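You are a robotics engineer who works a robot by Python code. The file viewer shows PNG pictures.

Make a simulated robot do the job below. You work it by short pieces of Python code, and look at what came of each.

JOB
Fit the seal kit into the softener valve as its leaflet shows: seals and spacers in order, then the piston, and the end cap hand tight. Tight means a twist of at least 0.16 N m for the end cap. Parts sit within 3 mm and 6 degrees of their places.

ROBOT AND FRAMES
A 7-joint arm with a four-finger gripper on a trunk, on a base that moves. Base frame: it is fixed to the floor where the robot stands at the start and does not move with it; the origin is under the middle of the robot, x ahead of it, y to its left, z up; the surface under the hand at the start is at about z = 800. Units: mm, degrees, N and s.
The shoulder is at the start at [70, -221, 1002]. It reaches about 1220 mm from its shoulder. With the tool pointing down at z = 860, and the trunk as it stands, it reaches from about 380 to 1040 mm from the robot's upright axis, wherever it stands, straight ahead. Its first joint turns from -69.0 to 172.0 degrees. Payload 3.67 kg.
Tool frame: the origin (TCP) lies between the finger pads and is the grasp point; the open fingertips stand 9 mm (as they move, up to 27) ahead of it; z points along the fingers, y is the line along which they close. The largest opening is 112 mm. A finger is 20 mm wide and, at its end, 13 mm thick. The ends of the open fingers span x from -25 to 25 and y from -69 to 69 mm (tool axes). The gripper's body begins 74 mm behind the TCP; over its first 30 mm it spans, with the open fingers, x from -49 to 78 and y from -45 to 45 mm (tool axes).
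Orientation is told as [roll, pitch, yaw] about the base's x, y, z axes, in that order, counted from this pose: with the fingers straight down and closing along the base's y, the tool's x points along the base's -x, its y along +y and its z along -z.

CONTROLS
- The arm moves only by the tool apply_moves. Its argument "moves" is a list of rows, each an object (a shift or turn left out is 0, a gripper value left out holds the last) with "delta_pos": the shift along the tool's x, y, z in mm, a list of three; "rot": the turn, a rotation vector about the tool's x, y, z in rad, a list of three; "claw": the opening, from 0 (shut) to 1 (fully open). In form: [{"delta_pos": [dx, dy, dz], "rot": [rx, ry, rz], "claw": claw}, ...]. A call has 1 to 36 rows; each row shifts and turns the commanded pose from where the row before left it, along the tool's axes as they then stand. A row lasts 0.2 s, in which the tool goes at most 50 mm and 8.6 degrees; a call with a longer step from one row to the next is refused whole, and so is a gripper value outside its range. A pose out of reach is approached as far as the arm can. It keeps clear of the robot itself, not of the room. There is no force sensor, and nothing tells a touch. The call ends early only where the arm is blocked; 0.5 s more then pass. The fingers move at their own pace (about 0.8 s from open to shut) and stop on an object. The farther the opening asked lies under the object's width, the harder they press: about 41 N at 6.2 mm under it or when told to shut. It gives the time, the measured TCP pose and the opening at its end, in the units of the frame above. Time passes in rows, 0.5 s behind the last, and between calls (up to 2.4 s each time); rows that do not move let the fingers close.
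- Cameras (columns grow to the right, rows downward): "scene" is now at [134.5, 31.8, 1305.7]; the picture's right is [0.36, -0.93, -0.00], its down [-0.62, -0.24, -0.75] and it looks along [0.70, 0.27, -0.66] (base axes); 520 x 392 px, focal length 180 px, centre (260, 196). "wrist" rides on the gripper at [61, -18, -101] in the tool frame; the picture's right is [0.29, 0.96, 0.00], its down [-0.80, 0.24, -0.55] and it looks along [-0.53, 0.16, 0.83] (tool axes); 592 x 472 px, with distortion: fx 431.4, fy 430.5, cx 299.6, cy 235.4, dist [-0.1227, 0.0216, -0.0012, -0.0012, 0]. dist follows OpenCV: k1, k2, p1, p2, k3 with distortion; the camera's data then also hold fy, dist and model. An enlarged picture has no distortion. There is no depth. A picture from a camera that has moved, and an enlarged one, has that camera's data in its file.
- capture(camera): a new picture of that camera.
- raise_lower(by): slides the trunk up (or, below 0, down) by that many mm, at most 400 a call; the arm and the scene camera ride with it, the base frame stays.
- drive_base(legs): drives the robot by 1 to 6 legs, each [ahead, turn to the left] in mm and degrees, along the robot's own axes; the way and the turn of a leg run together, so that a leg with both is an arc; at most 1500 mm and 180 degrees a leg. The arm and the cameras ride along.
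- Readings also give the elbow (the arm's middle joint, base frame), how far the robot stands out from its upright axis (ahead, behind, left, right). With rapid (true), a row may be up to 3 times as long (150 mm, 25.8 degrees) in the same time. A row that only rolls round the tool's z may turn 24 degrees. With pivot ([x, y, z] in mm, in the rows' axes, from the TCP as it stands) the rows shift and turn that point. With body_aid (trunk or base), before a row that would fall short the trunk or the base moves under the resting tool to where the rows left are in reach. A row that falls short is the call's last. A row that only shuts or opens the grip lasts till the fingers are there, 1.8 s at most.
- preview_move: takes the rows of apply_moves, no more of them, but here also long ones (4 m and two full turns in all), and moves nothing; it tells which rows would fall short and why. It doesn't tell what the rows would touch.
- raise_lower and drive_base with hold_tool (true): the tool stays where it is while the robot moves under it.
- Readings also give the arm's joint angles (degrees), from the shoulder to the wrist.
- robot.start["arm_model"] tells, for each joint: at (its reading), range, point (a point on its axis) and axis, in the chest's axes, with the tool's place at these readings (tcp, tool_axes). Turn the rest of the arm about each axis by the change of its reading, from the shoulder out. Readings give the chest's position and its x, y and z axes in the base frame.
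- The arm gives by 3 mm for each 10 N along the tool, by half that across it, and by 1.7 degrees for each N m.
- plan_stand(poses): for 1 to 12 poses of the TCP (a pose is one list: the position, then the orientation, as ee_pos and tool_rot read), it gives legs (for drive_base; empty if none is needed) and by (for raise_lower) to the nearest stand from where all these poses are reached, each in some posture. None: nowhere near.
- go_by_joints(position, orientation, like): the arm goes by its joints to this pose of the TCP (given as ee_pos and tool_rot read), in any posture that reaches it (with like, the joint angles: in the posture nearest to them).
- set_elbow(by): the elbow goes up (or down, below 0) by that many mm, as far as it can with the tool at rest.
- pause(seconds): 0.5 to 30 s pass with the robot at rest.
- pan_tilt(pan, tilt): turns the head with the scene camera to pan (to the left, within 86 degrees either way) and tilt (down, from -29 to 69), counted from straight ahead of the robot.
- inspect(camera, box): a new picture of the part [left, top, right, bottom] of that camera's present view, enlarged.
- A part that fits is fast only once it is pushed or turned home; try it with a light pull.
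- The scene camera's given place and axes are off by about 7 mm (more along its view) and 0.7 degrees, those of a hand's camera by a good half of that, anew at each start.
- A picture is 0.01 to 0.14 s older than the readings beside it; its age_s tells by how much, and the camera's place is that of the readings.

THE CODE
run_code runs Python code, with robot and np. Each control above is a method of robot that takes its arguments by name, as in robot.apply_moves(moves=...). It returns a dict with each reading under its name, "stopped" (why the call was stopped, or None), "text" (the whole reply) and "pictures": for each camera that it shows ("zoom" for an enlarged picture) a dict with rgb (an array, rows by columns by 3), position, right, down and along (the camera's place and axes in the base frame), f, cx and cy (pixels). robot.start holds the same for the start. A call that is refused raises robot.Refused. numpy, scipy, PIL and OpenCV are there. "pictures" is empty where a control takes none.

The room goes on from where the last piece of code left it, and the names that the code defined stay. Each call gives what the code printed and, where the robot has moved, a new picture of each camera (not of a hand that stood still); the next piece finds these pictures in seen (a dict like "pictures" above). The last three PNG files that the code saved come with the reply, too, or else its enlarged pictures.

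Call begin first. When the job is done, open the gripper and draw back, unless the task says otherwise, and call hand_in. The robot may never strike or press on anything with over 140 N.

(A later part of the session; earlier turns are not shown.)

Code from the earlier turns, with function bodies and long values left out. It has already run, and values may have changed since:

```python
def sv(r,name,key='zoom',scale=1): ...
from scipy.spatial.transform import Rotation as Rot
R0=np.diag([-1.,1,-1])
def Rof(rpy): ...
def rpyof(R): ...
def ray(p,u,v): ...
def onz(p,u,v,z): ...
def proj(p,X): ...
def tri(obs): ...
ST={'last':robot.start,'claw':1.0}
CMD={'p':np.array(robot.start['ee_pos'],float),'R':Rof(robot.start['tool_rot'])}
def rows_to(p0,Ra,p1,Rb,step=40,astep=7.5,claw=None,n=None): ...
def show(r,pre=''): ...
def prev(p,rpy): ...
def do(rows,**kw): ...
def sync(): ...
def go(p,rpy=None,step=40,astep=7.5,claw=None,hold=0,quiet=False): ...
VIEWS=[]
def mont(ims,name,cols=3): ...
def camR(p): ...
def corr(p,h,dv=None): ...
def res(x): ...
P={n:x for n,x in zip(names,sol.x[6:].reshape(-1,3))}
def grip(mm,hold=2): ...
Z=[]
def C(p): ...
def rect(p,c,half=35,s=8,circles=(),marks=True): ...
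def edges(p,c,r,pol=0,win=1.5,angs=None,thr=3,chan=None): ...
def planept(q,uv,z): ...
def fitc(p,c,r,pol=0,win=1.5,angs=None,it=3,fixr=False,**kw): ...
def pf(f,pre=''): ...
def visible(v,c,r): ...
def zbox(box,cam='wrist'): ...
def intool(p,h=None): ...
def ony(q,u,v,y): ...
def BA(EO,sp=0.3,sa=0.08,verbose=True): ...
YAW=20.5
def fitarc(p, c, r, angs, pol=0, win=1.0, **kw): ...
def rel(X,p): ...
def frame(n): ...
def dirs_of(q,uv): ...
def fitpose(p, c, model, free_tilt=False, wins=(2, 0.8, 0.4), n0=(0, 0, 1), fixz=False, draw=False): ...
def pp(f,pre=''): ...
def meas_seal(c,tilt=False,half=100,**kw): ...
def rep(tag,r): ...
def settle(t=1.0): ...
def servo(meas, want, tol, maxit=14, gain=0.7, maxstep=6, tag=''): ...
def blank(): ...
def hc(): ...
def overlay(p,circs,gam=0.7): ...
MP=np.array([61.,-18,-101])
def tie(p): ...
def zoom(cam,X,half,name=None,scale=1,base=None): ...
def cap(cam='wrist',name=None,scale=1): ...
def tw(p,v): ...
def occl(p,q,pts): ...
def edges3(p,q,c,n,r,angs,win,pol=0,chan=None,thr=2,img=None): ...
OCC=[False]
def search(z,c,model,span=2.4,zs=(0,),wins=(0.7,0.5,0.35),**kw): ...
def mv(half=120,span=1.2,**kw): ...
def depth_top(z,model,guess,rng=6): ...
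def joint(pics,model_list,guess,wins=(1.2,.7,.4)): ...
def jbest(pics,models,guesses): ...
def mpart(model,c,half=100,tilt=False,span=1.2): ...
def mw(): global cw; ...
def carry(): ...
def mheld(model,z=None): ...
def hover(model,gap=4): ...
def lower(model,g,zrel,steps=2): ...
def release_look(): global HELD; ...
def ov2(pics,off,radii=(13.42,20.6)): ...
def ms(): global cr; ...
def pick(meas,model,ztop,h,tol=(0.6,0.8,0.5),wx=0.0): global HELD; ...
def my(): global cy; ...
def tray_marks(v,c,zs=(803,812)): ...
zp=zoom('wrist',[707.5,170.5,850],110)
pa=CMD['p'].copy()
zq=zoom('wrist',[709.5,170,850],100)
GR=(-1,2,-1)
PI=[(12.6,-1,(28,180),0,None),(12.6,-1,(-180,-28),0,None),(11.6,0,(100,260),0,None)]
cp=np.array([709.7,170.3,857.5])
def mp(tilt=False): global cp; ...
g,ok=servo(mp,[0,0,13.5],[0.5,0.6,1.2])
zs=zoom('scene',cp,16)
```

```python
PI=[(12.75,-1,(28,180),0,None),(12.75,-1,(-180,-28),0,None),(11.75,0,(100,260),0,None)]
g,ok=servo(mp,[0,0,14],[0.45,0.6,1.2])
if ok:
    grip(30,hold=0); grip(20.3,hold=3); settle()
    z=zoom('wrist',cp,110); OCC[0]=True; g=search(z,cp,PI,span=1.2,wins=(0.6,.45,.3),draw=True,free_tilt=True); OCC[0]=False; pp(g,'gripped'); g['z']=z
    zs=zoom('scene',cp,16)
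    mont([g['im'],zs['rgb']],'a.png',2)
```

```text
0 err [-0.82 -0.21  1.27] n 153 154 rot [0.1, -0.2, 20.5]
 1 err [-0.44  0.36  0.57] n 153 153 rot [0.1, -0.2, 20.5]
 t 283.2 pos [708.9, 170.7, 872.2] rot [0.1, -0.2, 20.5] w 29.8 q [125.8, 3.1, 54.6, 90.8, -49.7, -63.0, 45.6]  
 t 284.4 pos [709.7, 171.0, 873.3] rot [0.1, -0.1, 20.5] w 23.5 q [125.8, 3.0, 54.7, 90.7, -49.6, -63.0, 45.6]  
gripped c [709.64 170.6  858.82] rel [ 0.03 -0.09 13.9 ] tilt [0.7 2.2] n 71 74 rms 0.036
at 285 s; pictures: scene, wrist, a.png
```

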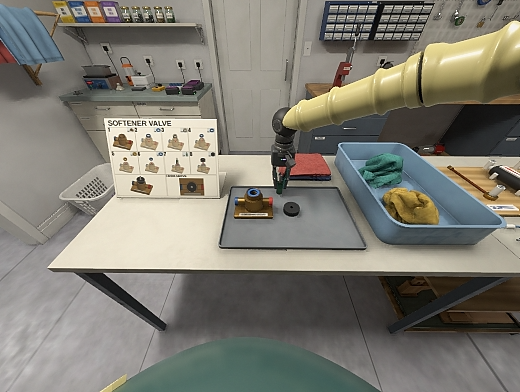

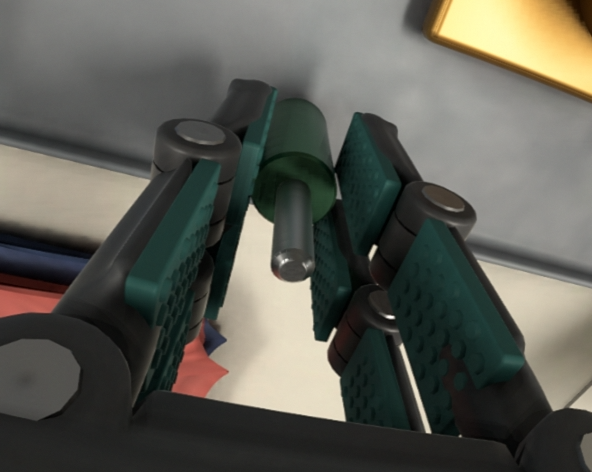

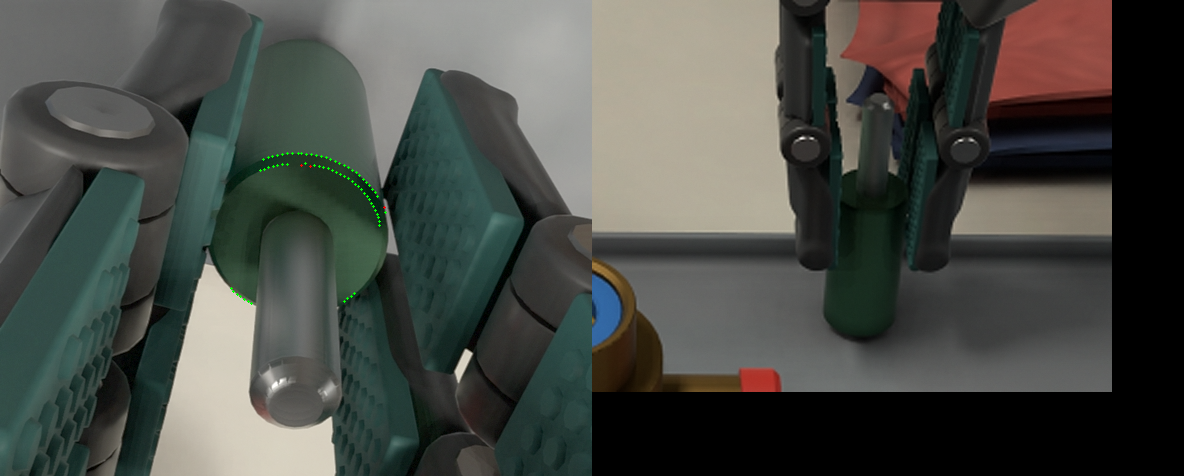

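```python
HELD=dict(rel=np.array([0.03,-0.09,13.9]),ro=12.75,ri=0,h=56)
Zp0=g['z']
go(CMD['p']+[0,0,15],step=8,quiet=True); go([CMD['p'][0],CMD['p'][1],990],step=30,quiet=True)
go([582.6,231.9,990],step=30,quiet=True); go([582.6,231.9,969],step=10,hold=1); settle()
VALVE=[(24.65,0,(-180,180),0,None),(22.75,0,(-180,180),0,None),(32.58,-19.6,(100,260),0,None)]
g=mv(half=100,span=2.4); pp(g)
zs=zoom('scene',[582,232,910],18)
z2=zoom('wrist',tw(g['z'],[0,0,14]),110)
mont([g['im'],zs['rgb'],z2['rgb']],'a.png',3)
```

```text
t 289.9 pos [581.6, 229.9, 968.4] rot [0.2, -0.2, 20.5] w 23.5 q [135.9, 0.9, 62.8, 98.7, -43.3, -65.4, 55.0]  
 c [582.85 230.75 890.62] rel [-1.86  0.72 77.54] tilt [0. 0.] n 109 110 rms 0.042
at 291 s; pictures: scene, wrist, a.png
```

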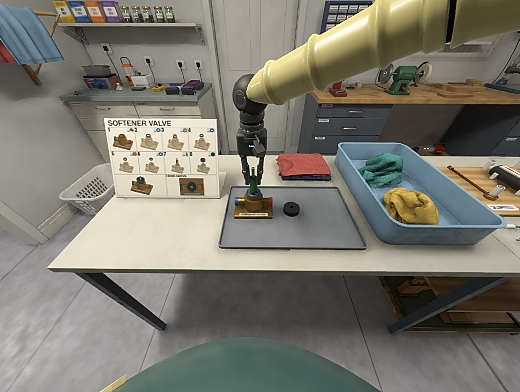

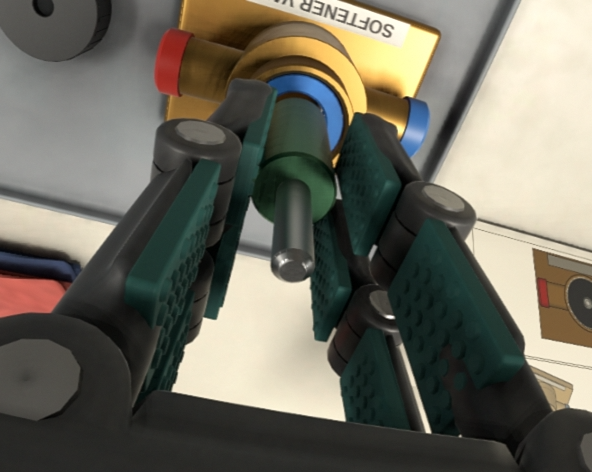

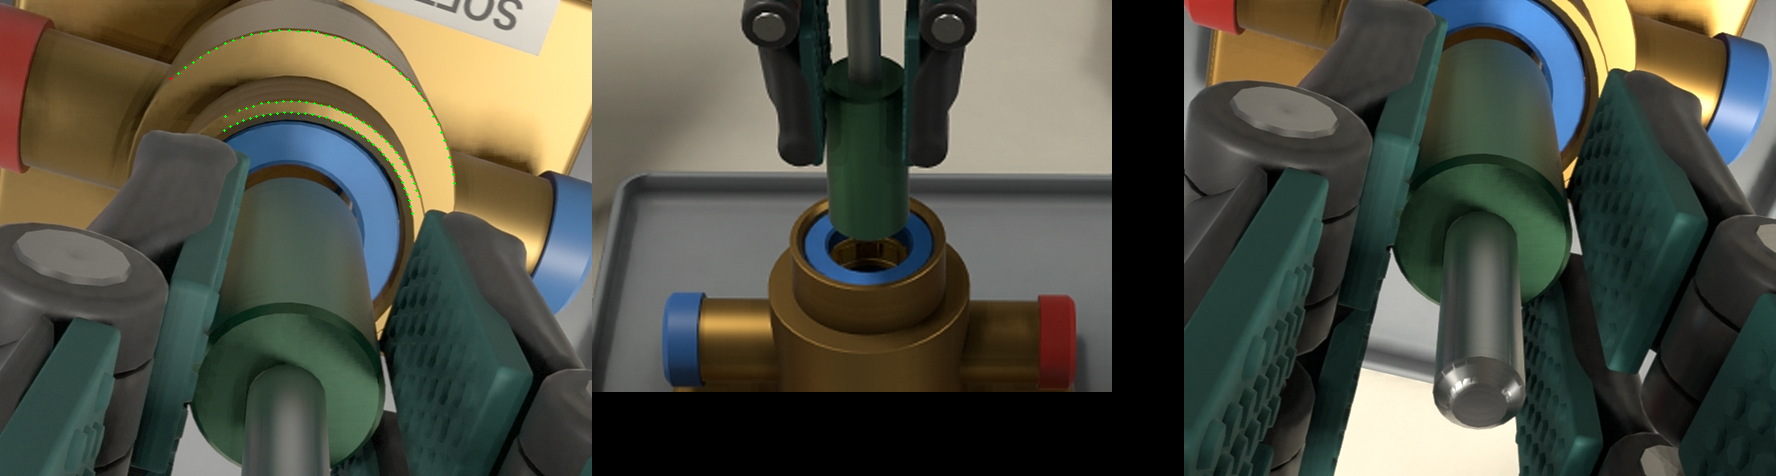

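```python
def mv2(): return mv(half=110)
def mpheld():
    z=zoom('wrist',np.array(ST['last']['ee_pos'])+CMD['R']@HELD['rel'],110); hh=HELD.copy()
    g=search(z,tw(z,HELD['rel']),[(12.75,-1,(125,235),0,None),(11.75,0,(125,235),0,None),(12.75,-1,(28,60),0,None),(12.75,-1,(-50,-28),0,None)],span=0,wins=(0.6,.45,.3)); return g,z
go(CMD['p']+CMD['R']@(g['rel']-[0,0,73]),step=3,quiet=True)
g,ok=servo(mv2,[0,0,73],[0.45,0.45,1.2],gain=0.6,maxstep=2)
ims=[]
if ok:
  for zt in (66,60,52,44,36,30):
    e=g['rel']-[0,0,zt]
    go(CMD['p']+CMD['R']@np.array([0.5*np.clip(e[0],-1,1),0.5*np.clip(e[1],-1,1),e[2]]),step=2,quiet=True); settle(0.8)
    g=mv2(); h,zh=mpheld(); print(zt,'valve',g['rel'].round(2),g['k'],g['N'],'piston',h['rel'].round(2),h['k'],h['N'],'cmd',CMD['p'].round(1),ST['last']['ee_pos'])
    ims.append(g['im'])
    if g['rel'][2]-zt>2.2 or abs(h['rel'][2]-13.9)>1.5: print('check'); break
zs=zoom('scene',[582,232,900],18)
mont(ims[-5:]+[zs['rgb']],'a.png',3)
```

```text
0 err [-0.54 -0.44 -0.43] n 111 113 rot [0.1, -0.1, 20.5]
 1 err [-0.54 -0.43 -0.36] n 111 111 rot [0.1, -0.1, 20.5]
 2 err [-0.55 -0.42 -0.31] n 111 111 rot [0.1, -0.1, 20.5]
 3 err [-0.42  0.72  0.29] n 109 109 rot [0.0, -0.1, 20.4]
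 4 err [ 0.81 -0.17 -0.61] n 115 115 rot [0.1, -0.1, 20.5]
 5 err [-0.13  0.05  0.45] n 112 113 rot [0.1, -0.1, 20.5]
66 valve [-0.3  -0.33 66.27] 106 106 piston [-0.33  0.1  14.4 ] 80 81 cmd [585.  233.1 957.9] [583.2, 232.0, 955.7]
60 valve [-0.33 -0.46 59.19] 99 99 piston [-0.33  0.1  14.4 ] 81 81 cmd [585.2 233.  951.6] [582.0, 233.0, 949.0]
52 valve [ 0.44  0.12 51.99] 90 91 piston [-0.35  0.1  14.46] 80 80 cmd [585.4 232.8 944.4] [583.3, 232.0, 942.6]
44 valve [-0.37  0.46 44.34] 78 78 piston [-1.08  0.3  16.32] 84 87 cmd [585.2 232.8 936.4] [582.8, 231.5, 934.3]
check
at 309 s; pictures: scene, wrist, a.png
```

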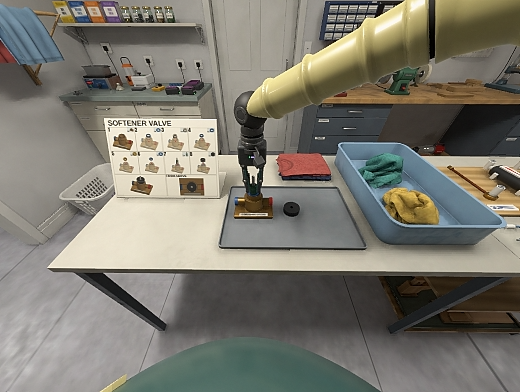

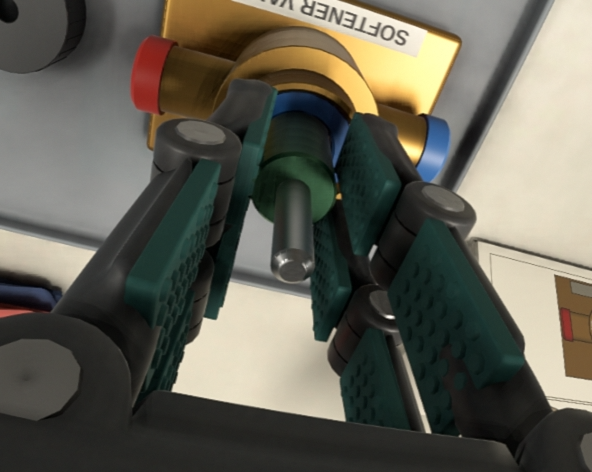

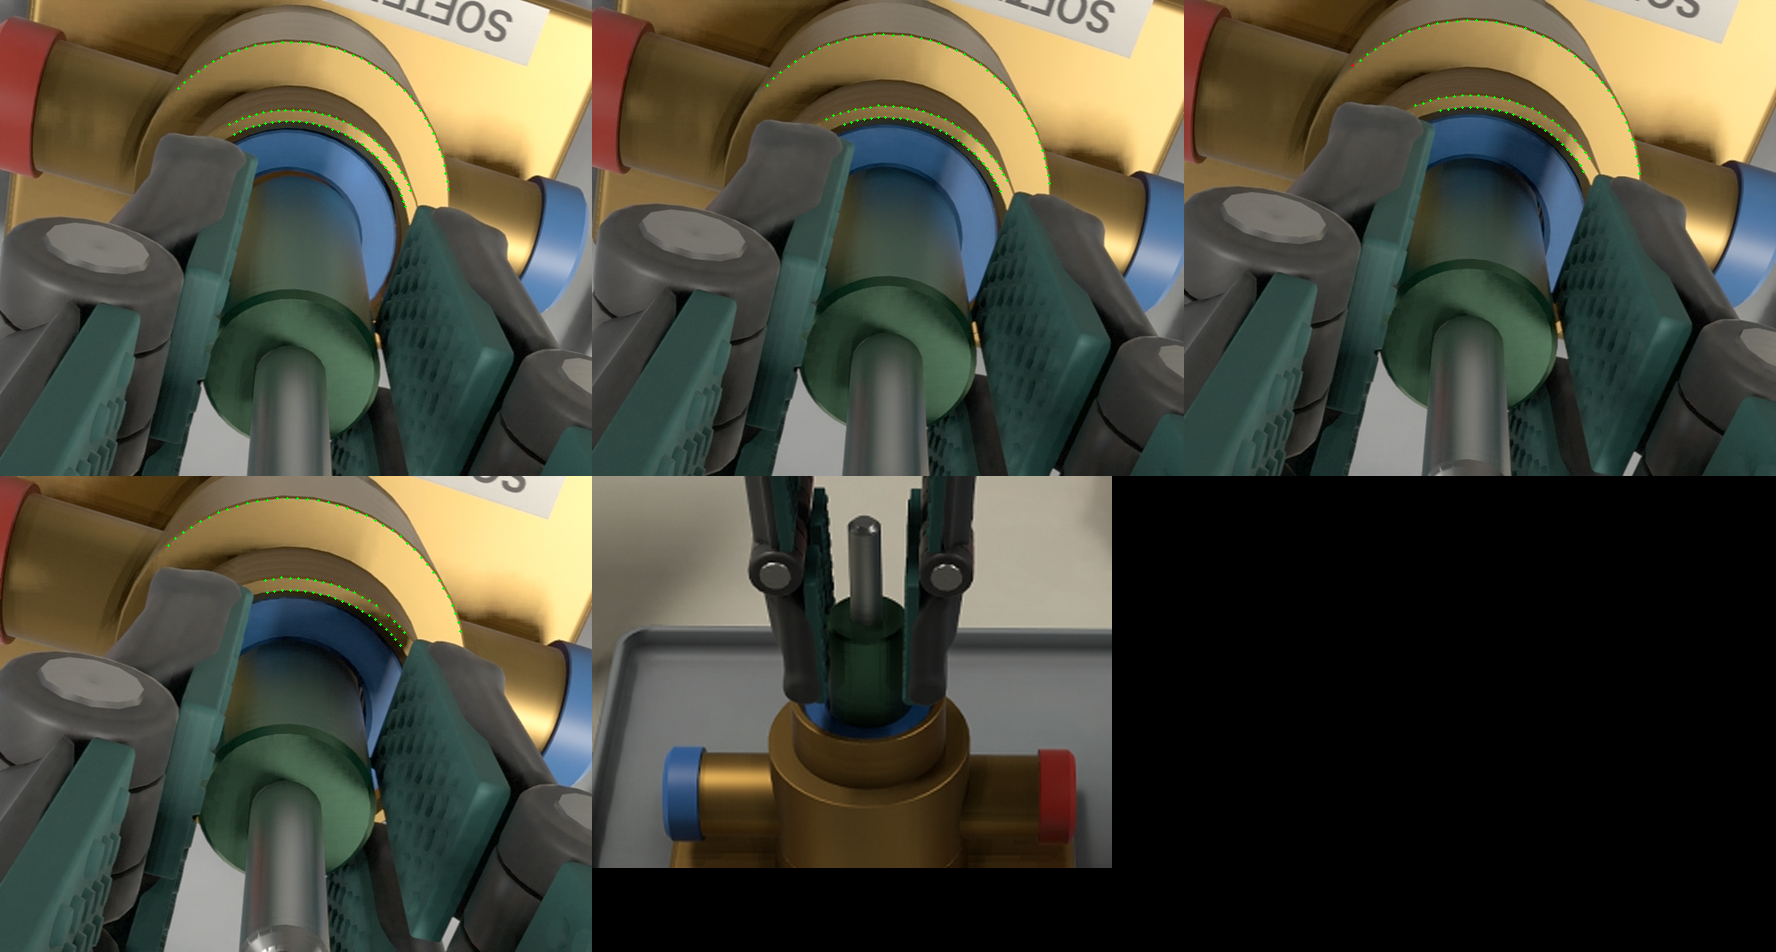

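```python
ims=[]
for zt in (37,30):
    e=g['rel']-[0,0,zt]
    go(CMD['p']+CMD['R']@np.array([0.5*np.clip(e[0],-1,1),0.5*np.clip(e[1],-1,1),e[2]]),step=2,quiet=True); settle(0.8)
    g=mv2(); h,zh=mpheld(); print(zt,'valve',g['rel'].round(2),g['k'],g['N'],'piston',h['rel'].round(2),h['k'],h['N'],'cmd',CMD['p'].round(1),ST['last']['ee_pos'])
    ims.append(g['im'])
    if g['rel'][2]-zt>2.2 or h['rel'][2]<12.5: print('check'); break
zs=zoom('scene',[582,232,900],18)
mont(ims[-5:]+[zs['rgb']],'a.png',3)
```

```text
37 valve [-0.1  -0.37 37.17] 70 70 piston [-1.13  0.35 16.47] 86 89 cmd [585.3 233.1 929.1] [582.2, 231.6, 927.1]
30 valve [-0.49  0.3  30.06] 63 65 piston [-1.11  0.36 16.47] 90 93 cmd [585.4 233.  921.9] [581.4, 231.7, 920.4]
at 312 s; pictures: scene, wrist, a.png
```

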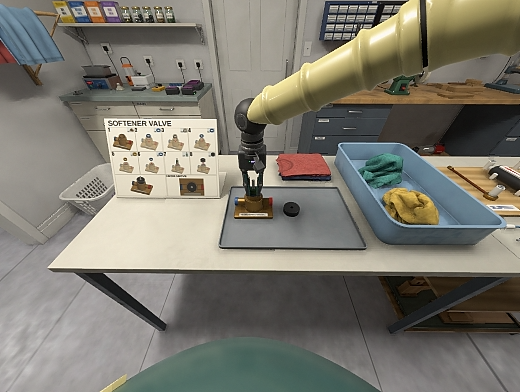

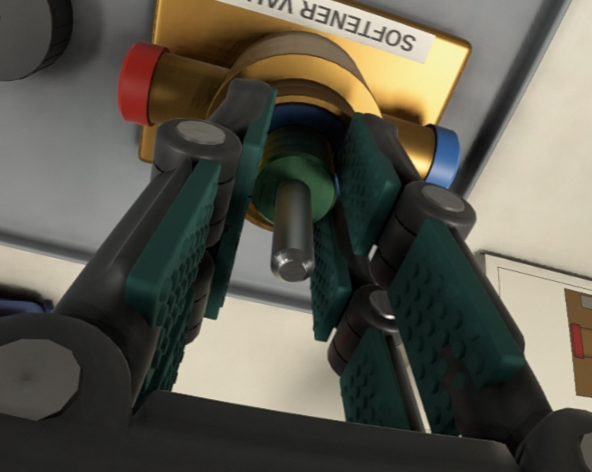

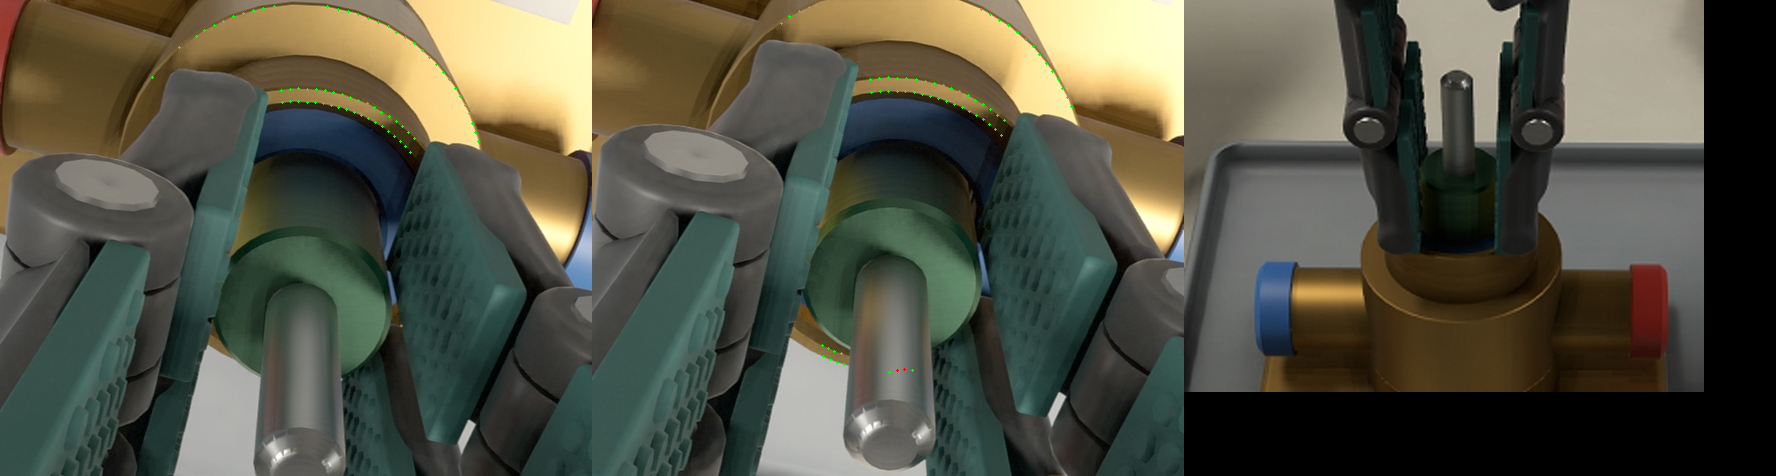

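```python
grip(52,hold=4); HELD=None
VALVE=[(24.65,0,(-180,180),0,None),(22.75,0,(-180,180),0,None),(21.25,-1.5,(-180,180),0,None),(32.58,-19.6,(100,260),0,None)]
go(CMD['p']+[0,0,15],step=8,hold=1,quiet=True); settle()
w6=zoom('wrist',P['valve']+[0,0,10],110)
gv=search(w6,P['valve'],VALVE,span=1.2); pp(gv,'rim')
gp=search(w6,gv['c']-[0,0,1],PI,span=1.2,zs=(-3,0,3),wins=(0.6,.45,.3),draw=True); pp(gp,'piston'); print((gp['c']-gv['c']).round(2))
zs=zoom('scene',[582,232,900],16)
mont([w6['rgb'],gp['im'],zs['rgb']],'a.png',3)
```

```text
t 313.8 pos [581.5, 231.6, 920.2] rot [0.1, -0.1, 20.3] w 52.0 q [133.9, -0.6, 60.4, 100.3, -45.4, -61.1, 56.3]  
rim c [583.49 231.79 890.66] rel [-0.18 -0.24 44.98] tilt [0. 0.] n 291 350 rms 0.05
piston c [582.29 230.49 892.68] rel [ 1.39 -1.03 42.96] tilt [0. 0.] n 106 124 rms 0.065
[-1.2  -1.3   2.01]
at 316 s; pictures: scene, wrist, a.png
```

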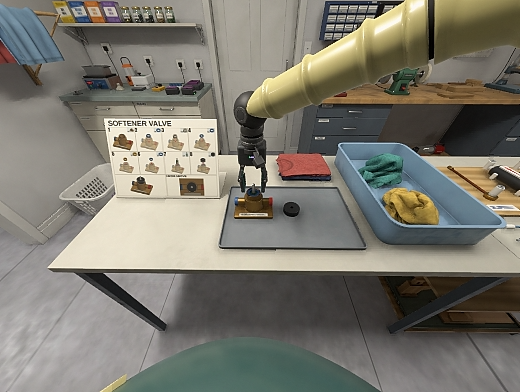

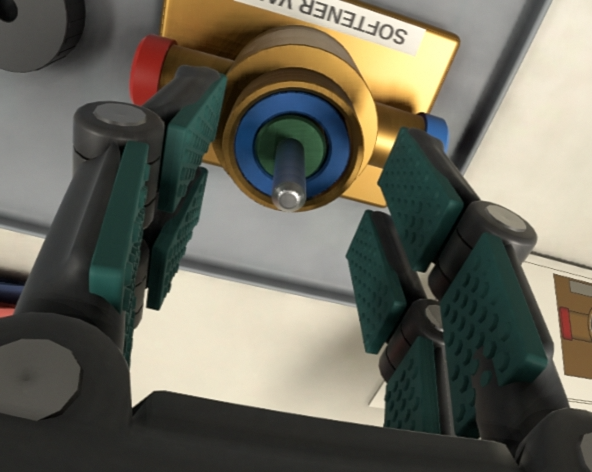

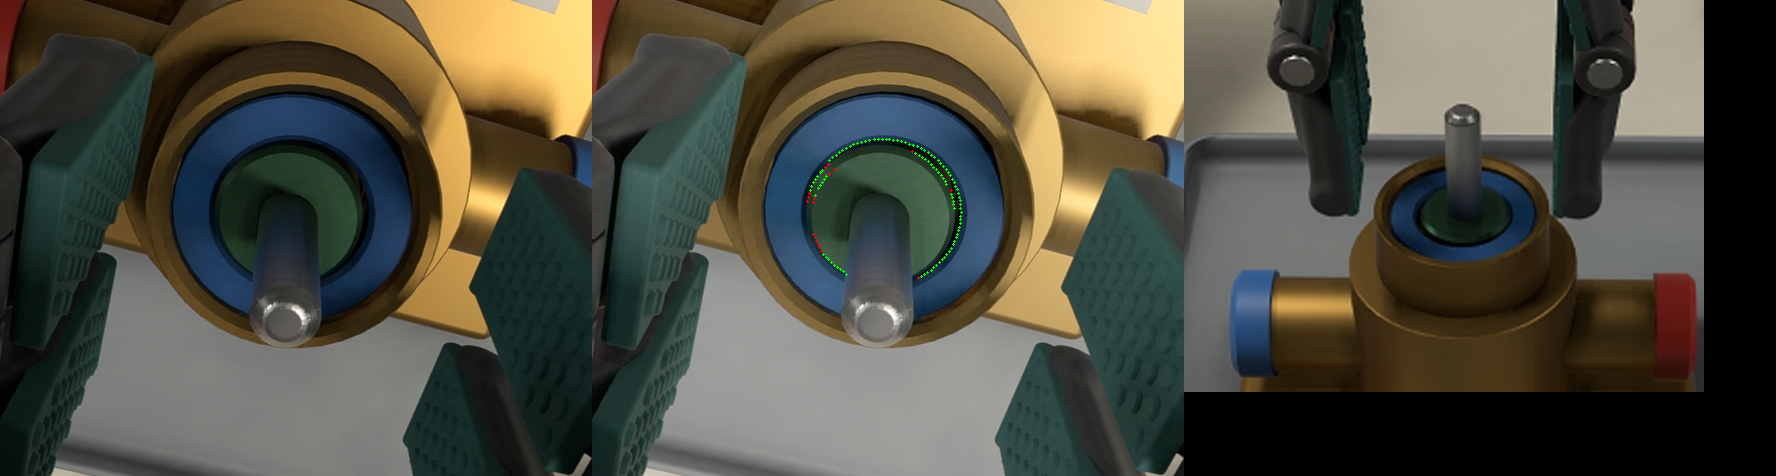

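```python
go(CMD['p']+[0,0,45],step=15,quiet=True); grip(112,hold=0)
def look_in(hh=200):
    Rl=Rot.from_euler('z',YAW,degrees=True).as_matrix()@Rot.from_rotvec(np.radians(22)*np.array([-0.288,0.958,0])).as_matrix()@R0
    go(P['valve']+[0,0,hh]-Rl@MP,Rl,hold=1); settle(0.6)
    return zoom('wrist',P['valve'],66)
Z6=look_in()
gv6=search(Z6,P['valve'],VALVE[:3],span=1.2); pp(gv6)
f=fitc(Z6,gv6['c']+[-0.2,-0.6,-1.5],11.75,win=0.8,pol=-1,it=3); pf(f,'piston top'); print((f['c']-gv6['c']).round(2))
# height: the ray of the centre in the slanted picture
q=C(w6); az=np.degrees(np.arctan2(gv['c'][1]-q['position'][1],gv['c'][0]-q['position'][0]))
for dz in (-4,-3,-2,-1,0):
    f_=fitc(w6,gv['c']+[*(f['c']-gv6['c'])[:2],dz],f['r'],win=0.8,pol=-1,angs=az+np.arange(70,290,3)); print(dz,(f_['c']-gv['c']).round(2),round(f_['r'],2),f_['n'])
mont([Z6['rgb'],rect(Z6,gv6['c']+[0,0,37],12,20,circles=(4.7,))],'a.png',2)
```

```text
t 317.3 pos [584.0, 231.1, 979.6] rot [0.1, -0.1, 20.3] w 111.9 q [136.6, 0.9, 62.9, 98.1, -42.3, -66.1, 54.3]  
 t 318.6 pos [596.6, 243.5, 971.5] rot [-6.4, 21.1, 19.6] w 111.9 q [128.7, -6.3, 62.5, 81.9, -32.7, -89.5, 47.3]  
 c [583.71 231.96 890.64] rel [-13.22   3.34  81.97] tilt [0. 0.] n 299 317 rms 0.037
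piston top [584.57 231.26 889.14] r 11.72 n 84 87 rms 0.02
[ 0.86 -0.7  -1.5 ]
-4 [ 1.72 -0.13 -4.  ] 11.92 67
-3 [ 1.37 -0.36 -3.  ] 11.84 67
-2 [ 1.02 -0.6  -2.  ] 11.76 67
-1 [ 0.67 -0.84 -1.  ] 11.68 67
0 [ 0.33 -1.08  0.  ] 11.59 67
at 319 s; pictures: scene, wrist, a.png
```

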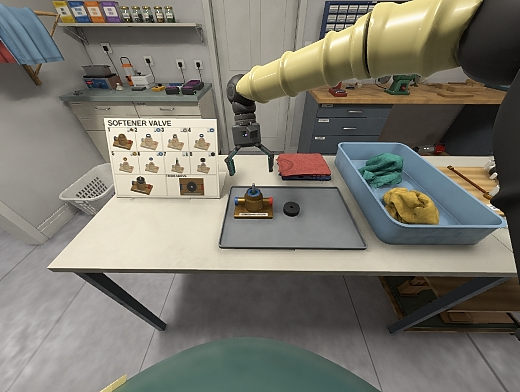

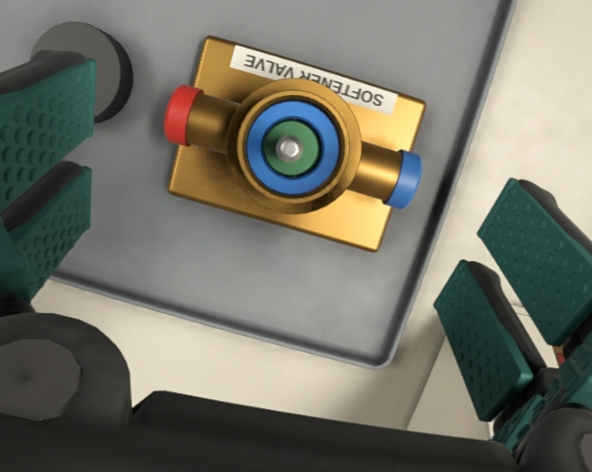

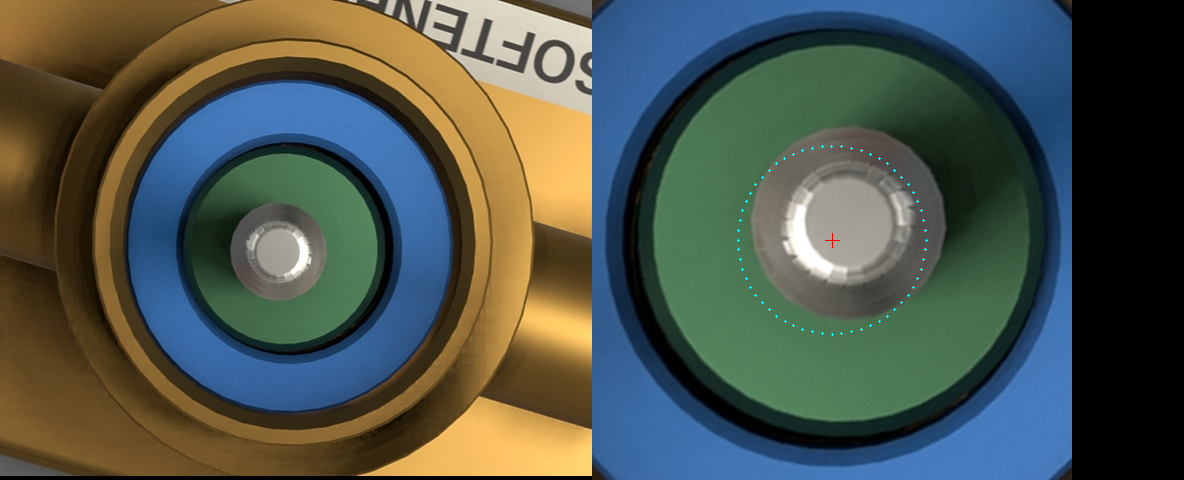

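```python
s0=robot.start['pictures']['scene']
print('leaflet foot',onz(s0,220,197,800).round(0),onz(s0,226,173,800).round(0), 'valve by scene',onz(s0,253.7,191.5,890).round(0))
go([582,232,990],[0,0,YAW],quiet=True); grip(74,hold=0)
go([625,98.7,990],quiet=True); go([625,98.7,870],step=30,hold=1); settle()
zc=zoom('wrist',P['cap'],100)
f=fitc(zc,P['cap'],5.6,pol=1,win=2); pf(f,'hole')
q=C(zc); az=np.degrees(np.arctan2(f['c'][1]-q['position'][1],f['c'][0]-q['position'][0]))
f2=fitc(zc,f['c'],29.5,win=1.5,pol=1,angs=az+np.arange(-80,80,3)); pf(f2,'outer')
zs=zoom('scene',P['cap'],16)
mont([np.clip(255*(zc['rgb']/255.)**0.6,0,255).astype(np.uint8),zs['rgb']],'a.png',2)
```

```text
leaflet foot [604. 391. 800.] [771. 455. 800.] valve by scene [590. 230. 890.]
 t 320.9 pos [578.7, 230.1, 987.3] rot [0.0, -0.1, 20.7] w 74.1 q [137.2, 1.1, 63.3, 98.1, -42.0, -66.8, 54.0]  
 t 323.6 pos [622.5, 98.6, 866.3] rot [-0.1, -0.1, 20.8] w 74.1 q [131.7, 10.8, 53.1, 108.7, -53.1, -57.4, 52.1]  
hole [625.33  97.86 823.68] r 5.72 n 72 86 rms 0.06
outer [625.38  97.8  823.68] r 29.23 n 54 54 rms 0.04
at 325 s; pictures: scene, wrist, a.png
```

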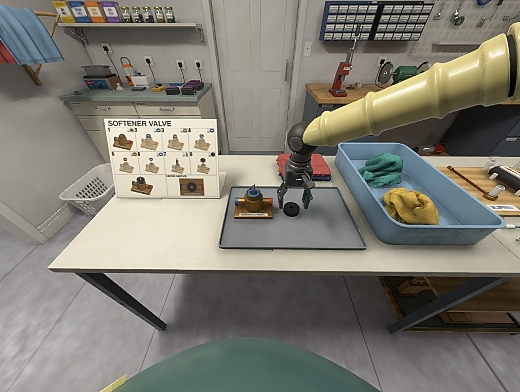

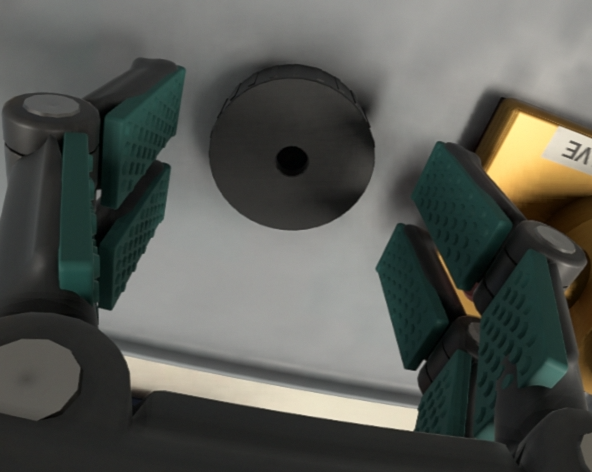

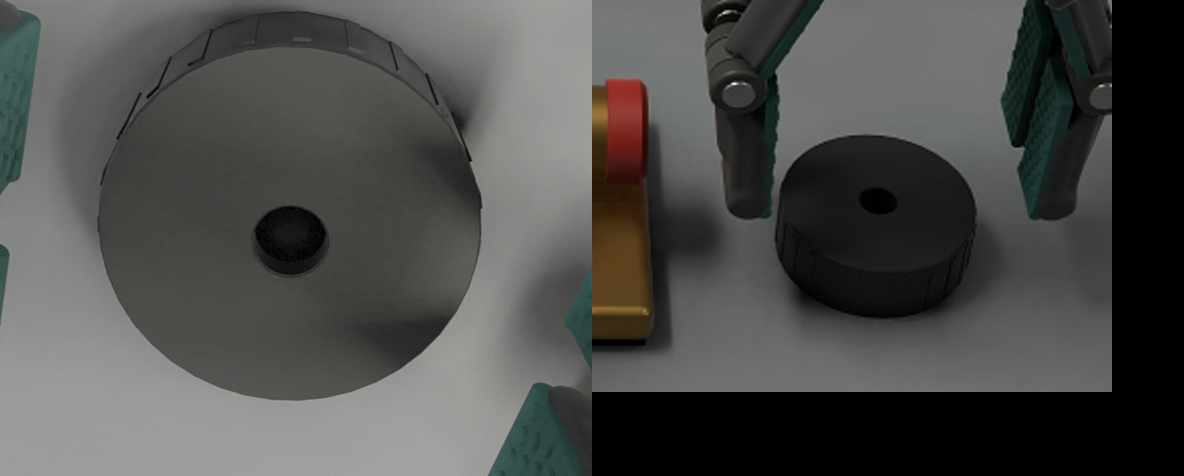

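```python
sync(); CMD['R']=Rof([0,0,YAW])
print('bottom',fitarc(zc,f2['c']-[0,0,21],29.25,az+np.arange(150,210,2),win=1.0,pol=1))
for v in VIEWS[:6]:
    q=C(v); az_=np.degrees(np.arctan2(P['cap'][1]-q['position'][1],P['cap'][0]-q['position'][0]))
    f_=fitc(v,P['cap'],29.3,win=2,pol=1,angs=az_+np.arange(-85,85,3)); print(round(f_['r'],2),end=' ')
CAP=[(29.25,0,(-88,88),0,None),(29.25,0,(140,220),0,None),(5.72,0,(110,250),1,None)]
cc=f2['c'].copy()
def mc(tilt=False):
    global cc
    z=zoom('wrist',cc,125); g=search(z,cc,CAP,span=1.2,wins=(0.9,.6,.35),draw=True,free_tilt=tilt); g['z']=z; cc=g['c'].copy(); return g
g=mc(True); pp(g)
go(CMD['p']+CMD['R']@(g['rel']-[0,0,13]),step=8,quiet=True)
g,ok=servo(mc,[0,0,12.0],[0.5,0.8,1.0])
if ok:
    grip(55.0,hold=3); settle()
    g=mc(True); pp(g,'gripped')
zs=zoom('scene',P['cap'],16)
mont([g['im'],zs['rgb']],'a.png',2)
```

```text
bottom (np.float64(803.8000012913104), 24, 0.048417970661532195)
29.67 29.36 29.35 30.17 29.43 29.67  c [625.44  97.81 823.54] rel [-3.23  0.12 43.88] tilt [0.1 0.1] n 111 112 rms 0.038
 0 err [-0.11 -0.31  1.63] n 107 108 rot [-0.1, -0.1, 20.8]
 1 err [0.06 0.19 0.76] n 104 107 rot [-0.1, -0.1, 20.8]
 t 329.9 pos [624.6, 99.7, 835.7] rot [-0.1, -0.1, 20.8] w 57.5 q [130.2, 9.4, 51.2, 108.6, -54.4, -54.6, 52.6]  
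gripped c [624.48  98.76 824.97] rel [ 0.2  -0.09 12.56] tilt [ 0. -0.] n 105 106 rms 0.049
at 331 s; pictures: scene, wrist, a.png
```

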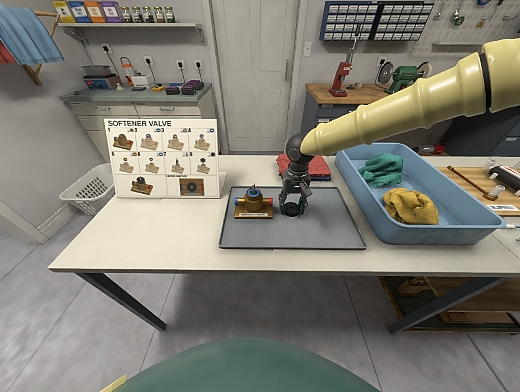

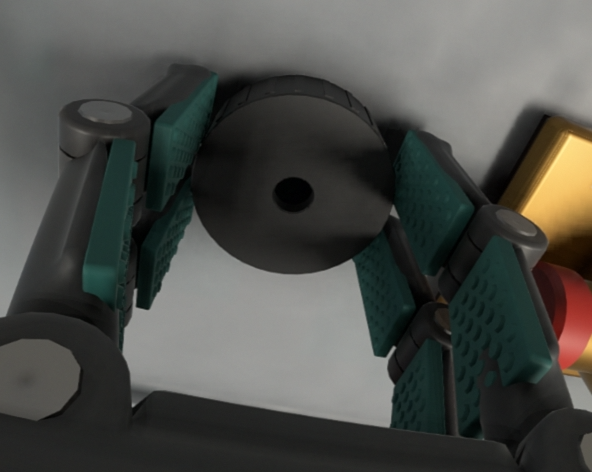

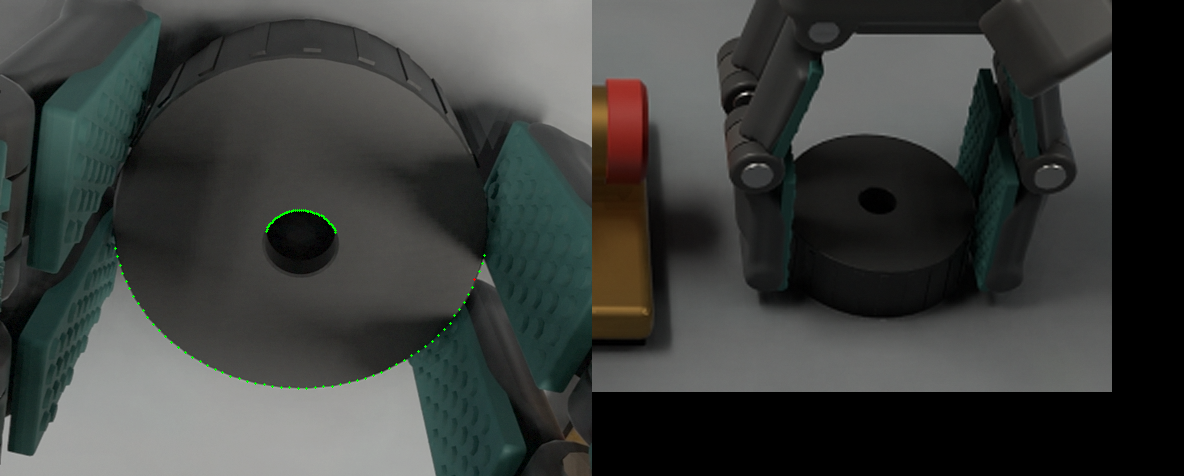

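```python
HELD=dict(rel=g['rel'].copy(),ro=29.4,ri=0,h=20); Zc0=g['z']
go(CMD['p']+[0,0,15],step=8,quiet=True); go([CMD['p'][0],CMD['p'][1],1000],step=30,quiet=True)
go([582.8,231.8,1000],[0,0,YAW],step=30)
def turn_rows(deg,step=7.5,dz=0):
    n=max(1,int(np.ceil(abs(deg)/step)))
    return [{'delta_pos':[0,0,dz/n],'rot':[0,0,float(np.radians(deg)/n)]} for _ in range(n)]   # + is clockwise from above
print(robot.preview_move(moves=turn_rows(-180))['text'])
r=do(turn_rows(-180)+[{'delta_pos':[0,0,0]}]); print(r['text'])
```

```text
t 334.8 pos [581.7, 228.9, 1002.9] rot [-0.2, -0.1, 20.8] w 57.5 q [137.5, 1.4, 64.0, 97.0, -41.6, -68.6, 53.5]  
every row is in reach
time: 340.2
ee_pos: [583.1, 230.9, 1001.7]
tool_rot: [-0.3, 0.1, -159.5]
width: 57.5
joint angles: [112.8, 7.1, 90.6, 97.0, -67.1, -90.3, -110.4]
elbow: [553.6, -248.7, 1205.8]
joints allow a turn about the tool's z of: [310.0, -60.0]
trunk travel left (down, up): [-450.0, 390.0]
robot x, y, heading: [0.1, 2.9, -0.1]
stands out: [658.0, 280.0, 300.0, 313.0]
chest position: [0.2, -0.3, 1002.2]
chest axes: [[1.0, 0.0, -0.0004], [0.0, 1.0, 0.0001], [0.0004, -0.0001, 1.0]]
head pan, tilt: [20.9, 41.4]
at 340 s; pictures: scene, wrist
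```

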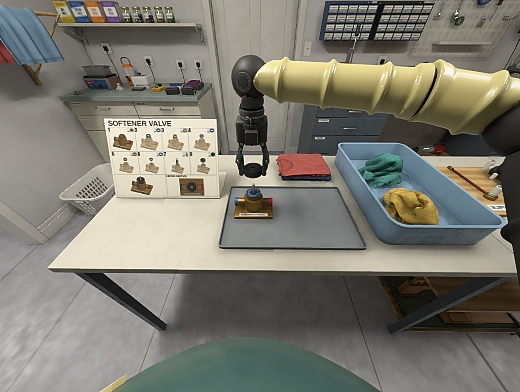

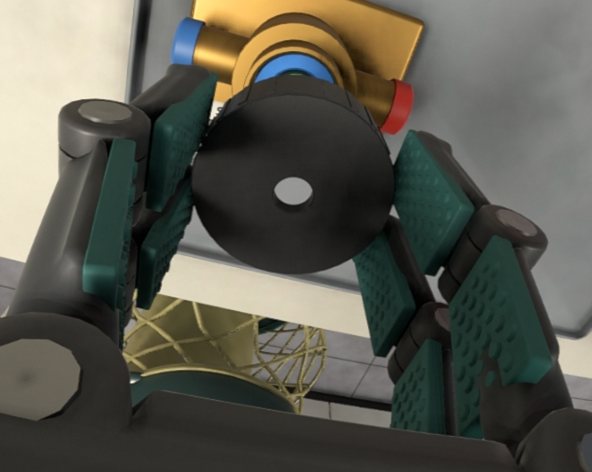

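```python
VALVE=[(24.65,0,(-180,180),0,None),(22.75,0,(-180,180),0,None),(32.58,-19.6,(100,260),0,None)]
settle(); g=mv(half=90,span=2.4); pp(g,'valve')
h=mheld(CAP,zoom('wrist',tw(g['z'],HELD['rel']),125))
go(CMD['p']+CMD['R']@(g['rel']-[HELD['rel'][0],HELD['rel'][1],80]),step=8,quiet=True)
g,ok=servo(lambda:mv(half=90),[HELD['rel'][0],HELD['rel'][1],80],[0.4,0.4,1.5],gain=0.6,maxstep=2)
zs=zoom('scene',[582,232,915],20)
print(ST['last']['elbow'])
mont([g['im'],zs['rgb']],'a.png',2)
```

```text
valve c [582.48 232.28 890.24] rel [ -0.85  -0.17 111.85] tilt [0. 0.] n 135 141 rms 0.043
held c [582.8  231.77 989.25] rel [-0.33  0.02 12.83] tilt [-0.8 -0.5] n 74 86 rms 0.047
 0 err [ 0.83 -1.06  0.24] n 119 121 rot [-0.3, 0.1, -159.6]
 1 err [ 0.66 -0.26  0.13] n 114 115 rot [-0.3, 0.1, -159.6]
 2 err [-0.35  0.5  -0.93] n 105 112 rot [-0.3, 0.1, -159.6]
 3 err [-0.34  0.52 -0.94] n 105 110 rot [-0.3, 0.1, -159.6]
 4 err [-0.18 -0.28  0.77] n 111 111 rot [-0.3, 0.1, -159.6]
[553.9, -253.0, 1191.0]
at 350 s; pictures: scene, wrist, a.png
```

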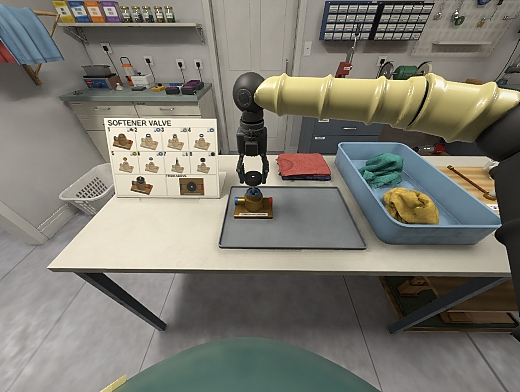

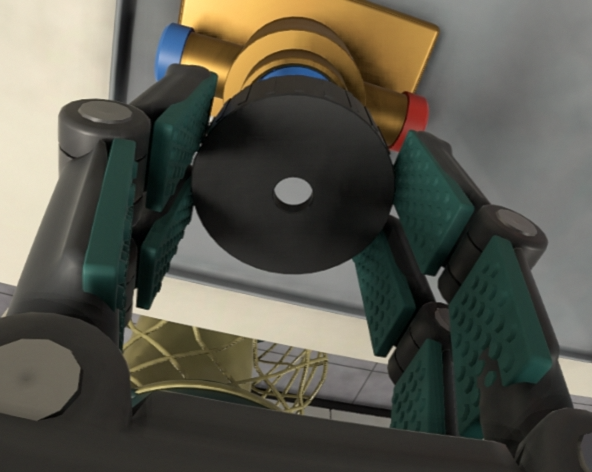

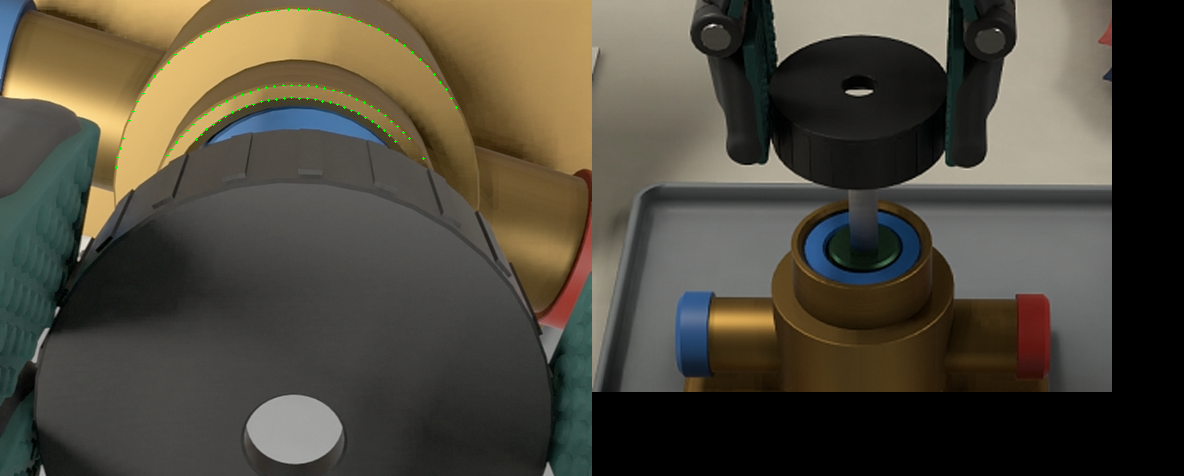

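```python
REF=zoom('scene',[582,232,850],26)
VALVE=[(24.65,0,(-180,180),0,None),(22.75,0,(-180,180),0,None),(32.58,-19.6,(90,270),0,None)]
zcur=g['rel'][2]; ims=[]; zs_=[]
for zt in (57,50,43,36):
    go(CMD['p']+[0,0,-(zcur-zt)],step=3,quiet=True); zcur=zt; settle(0.8)
    g=mv(half=125); print(zt,'valve',g['rel'].round(2),g['k'],g['N'],'cmd',CMD['p'].round(1),ST['last']['ee_pos'],ST['last']['tool_rot'])
    ims.append(g['im']); zs_.append(zoom('scene',[582,232,905],18)['rgb'])
    if ST['last']['ee_pos'][2]-890.3-zt>3: print('check'); break
mont(ims+zs_,'a.png',len(ims))
```

```text
57 valve [ 0.61 -0.31 55.02] 49 54 cmd [582.2 231.8 945.3] [582.7, 230.6, 947.8] [-0.3, 0.1, -159.6]
50 valve [ 0.31 -0.94 48.26] 41 44 cmd [582.2 231.8 938.3] [581.4, 231.7, 940.7] [-0.3, 0.1, -159.6]
43 valve [ 0.43 -0.63 41.06] 39 45 cmd [582.2 231.8 931.3] [581.2, 231.2, 932.9] [-0.2, 0.1, -159.6]
36 valve [-2.000e-02 -1.080e+00  3.452e+01] 37 41 cmd [582.2 231.8 924.3] [582.4, 231.5, 926.2] [-0.3, 0.1, -159.6]
at 358 s; pictures: scene, wrist
```

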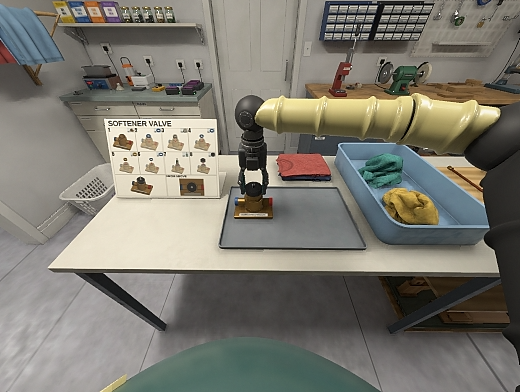

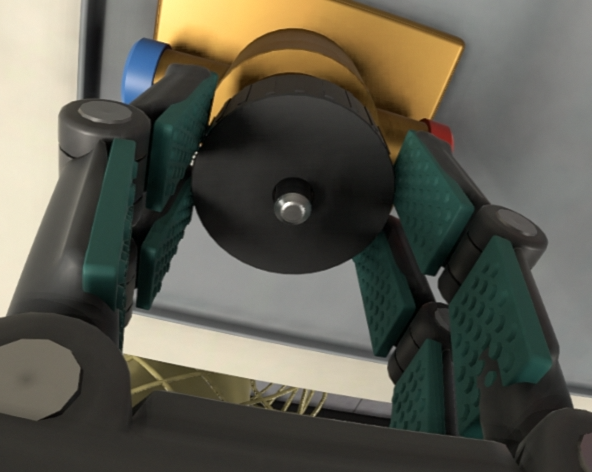

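```python
g,ok=servo(lambda:mv(half=125),[0.3,0,34.5],[0.8,0.45,2],gain=0.6,maxstep=1,maxit=6)
zs=zoom('scene',[582,232,900],15)
mont([g['im'],np.clip(255*(zs['rgb']/255.)**0.65,0,255).astype(np.uint8)],'a.png',2)
```

```text
0 err [-0.32 -1.07  0.05] n 38 41 rot [-0.3, 0.1, -159.6]
poor fit
at 359 s; pictures: scene, wrist, a.png
```

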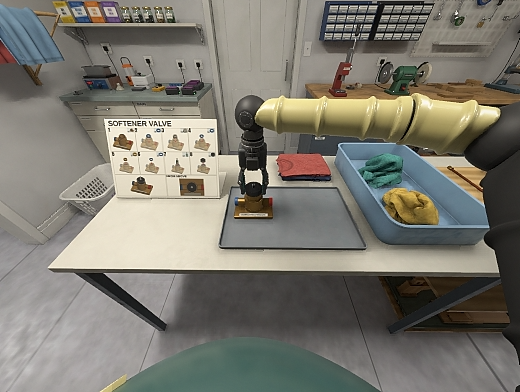

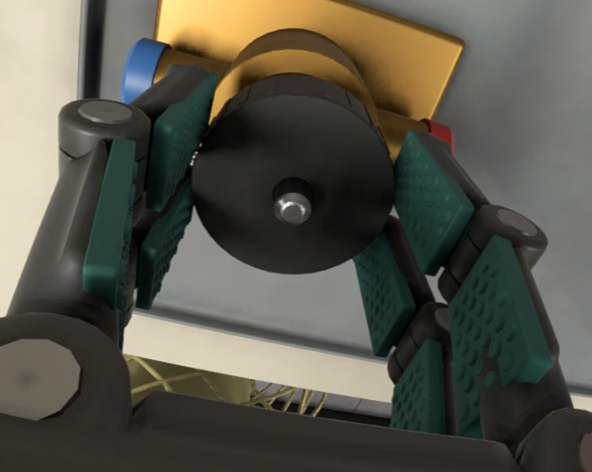

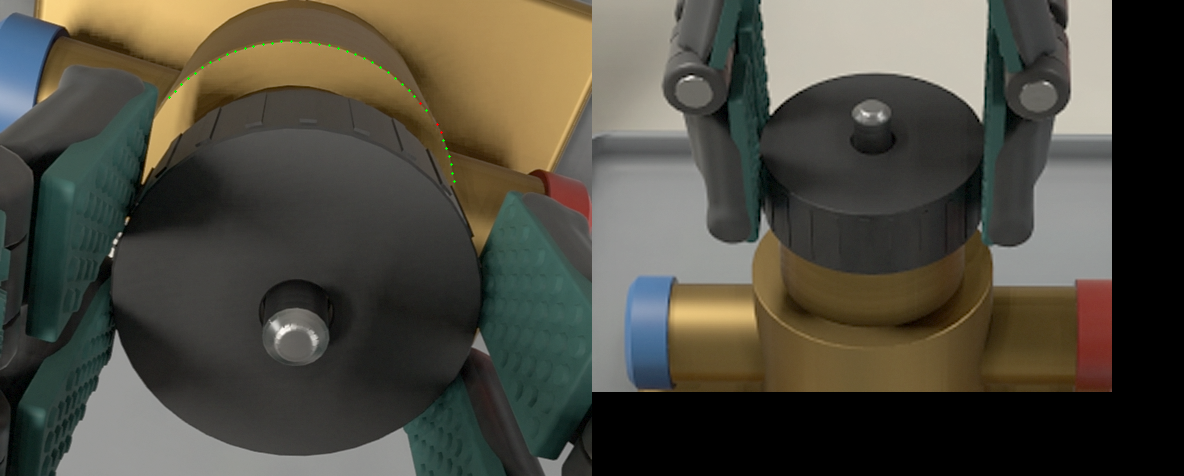

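```python
def state(tag=''):
    g=mv(half=125); h=search(g['z'],tw(g['z'],HELD['rel']),CAP,span=0,wins=(1.0,.6,.4),free_tilt=True)
    L=ST['last']
    print(tag,'cmdz',round(CMD['p'][2],1),'cmdyaw',round(rpyof(CMD['R'])[2],1),'read',L['ee_pos'],L['tool_rot'],'w',L['width'],'| valve',g['rel'].round(1),g['k'],'| cap',h['rel'].round(1),h['tilt'].round(1),h['k'])
    return g,h
go(CMD['p']+CMD['R']@[0,-0.5,0],quiet=True)
off=[]
for k in range(8):
    go(CMD['p']+[0,0,-2.5],step=1.5,quiet=True); settle(0.6); g,h=state(k)
    off.append(ST['last']['ee_pos'][2]-CMD['p'][2])
    if off[-1]>4.2 or h['rel'][2]<11.5: break
zs=zoom('scene',[582,232,900],15)
mont([g['im'],np.clip(255*(zs['rgb']/255.)**0.65,0,255).astype(np.uint8)],'a.png',2)
```

```text
0 cmdz 921.8 cmdyaw -159.5 read [581.8, 231.6, 923.4] [-0.3, 0.1, -159.6] w 57.5 | valve [ 0.5 -0.6 31.6] 37 | cap [ 0.3 -0.2 12.5] [-0.1  0. ] 97
1 cmdz 919.3 cmdyaw -159.5 read [582.1, 230.2, 922.3] [-0.3, 0.1, -159.6] w 57.5 | valve [ 0.   0.1 30.1] 36 | cap [ 0.3 -0.2 12.5] [-0.1  0.1] 98
2 cmdz 916.8 cmdyaw -159.5 read [582.5, 231.7, 919.7] [-0.3, 0.1, -159.5] w 57.5 | valve [-0.1  0.1 28. ] 38 | cap [ 0.2 -0.2 12.7] [0.1 0.4] 98
3 cmdz 914.3 cmdyaw -159.5 read [582.5, 231.6, 919.6] [-0.3, 0.2, -159.6] w 57.5 | valve [-0.1  0.1 27.9] 38 | cap [ 0.3 -0.2 12.7] [-0.1  0.4] 97
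at 364 s; pictures: scene, wrist, a.png
```

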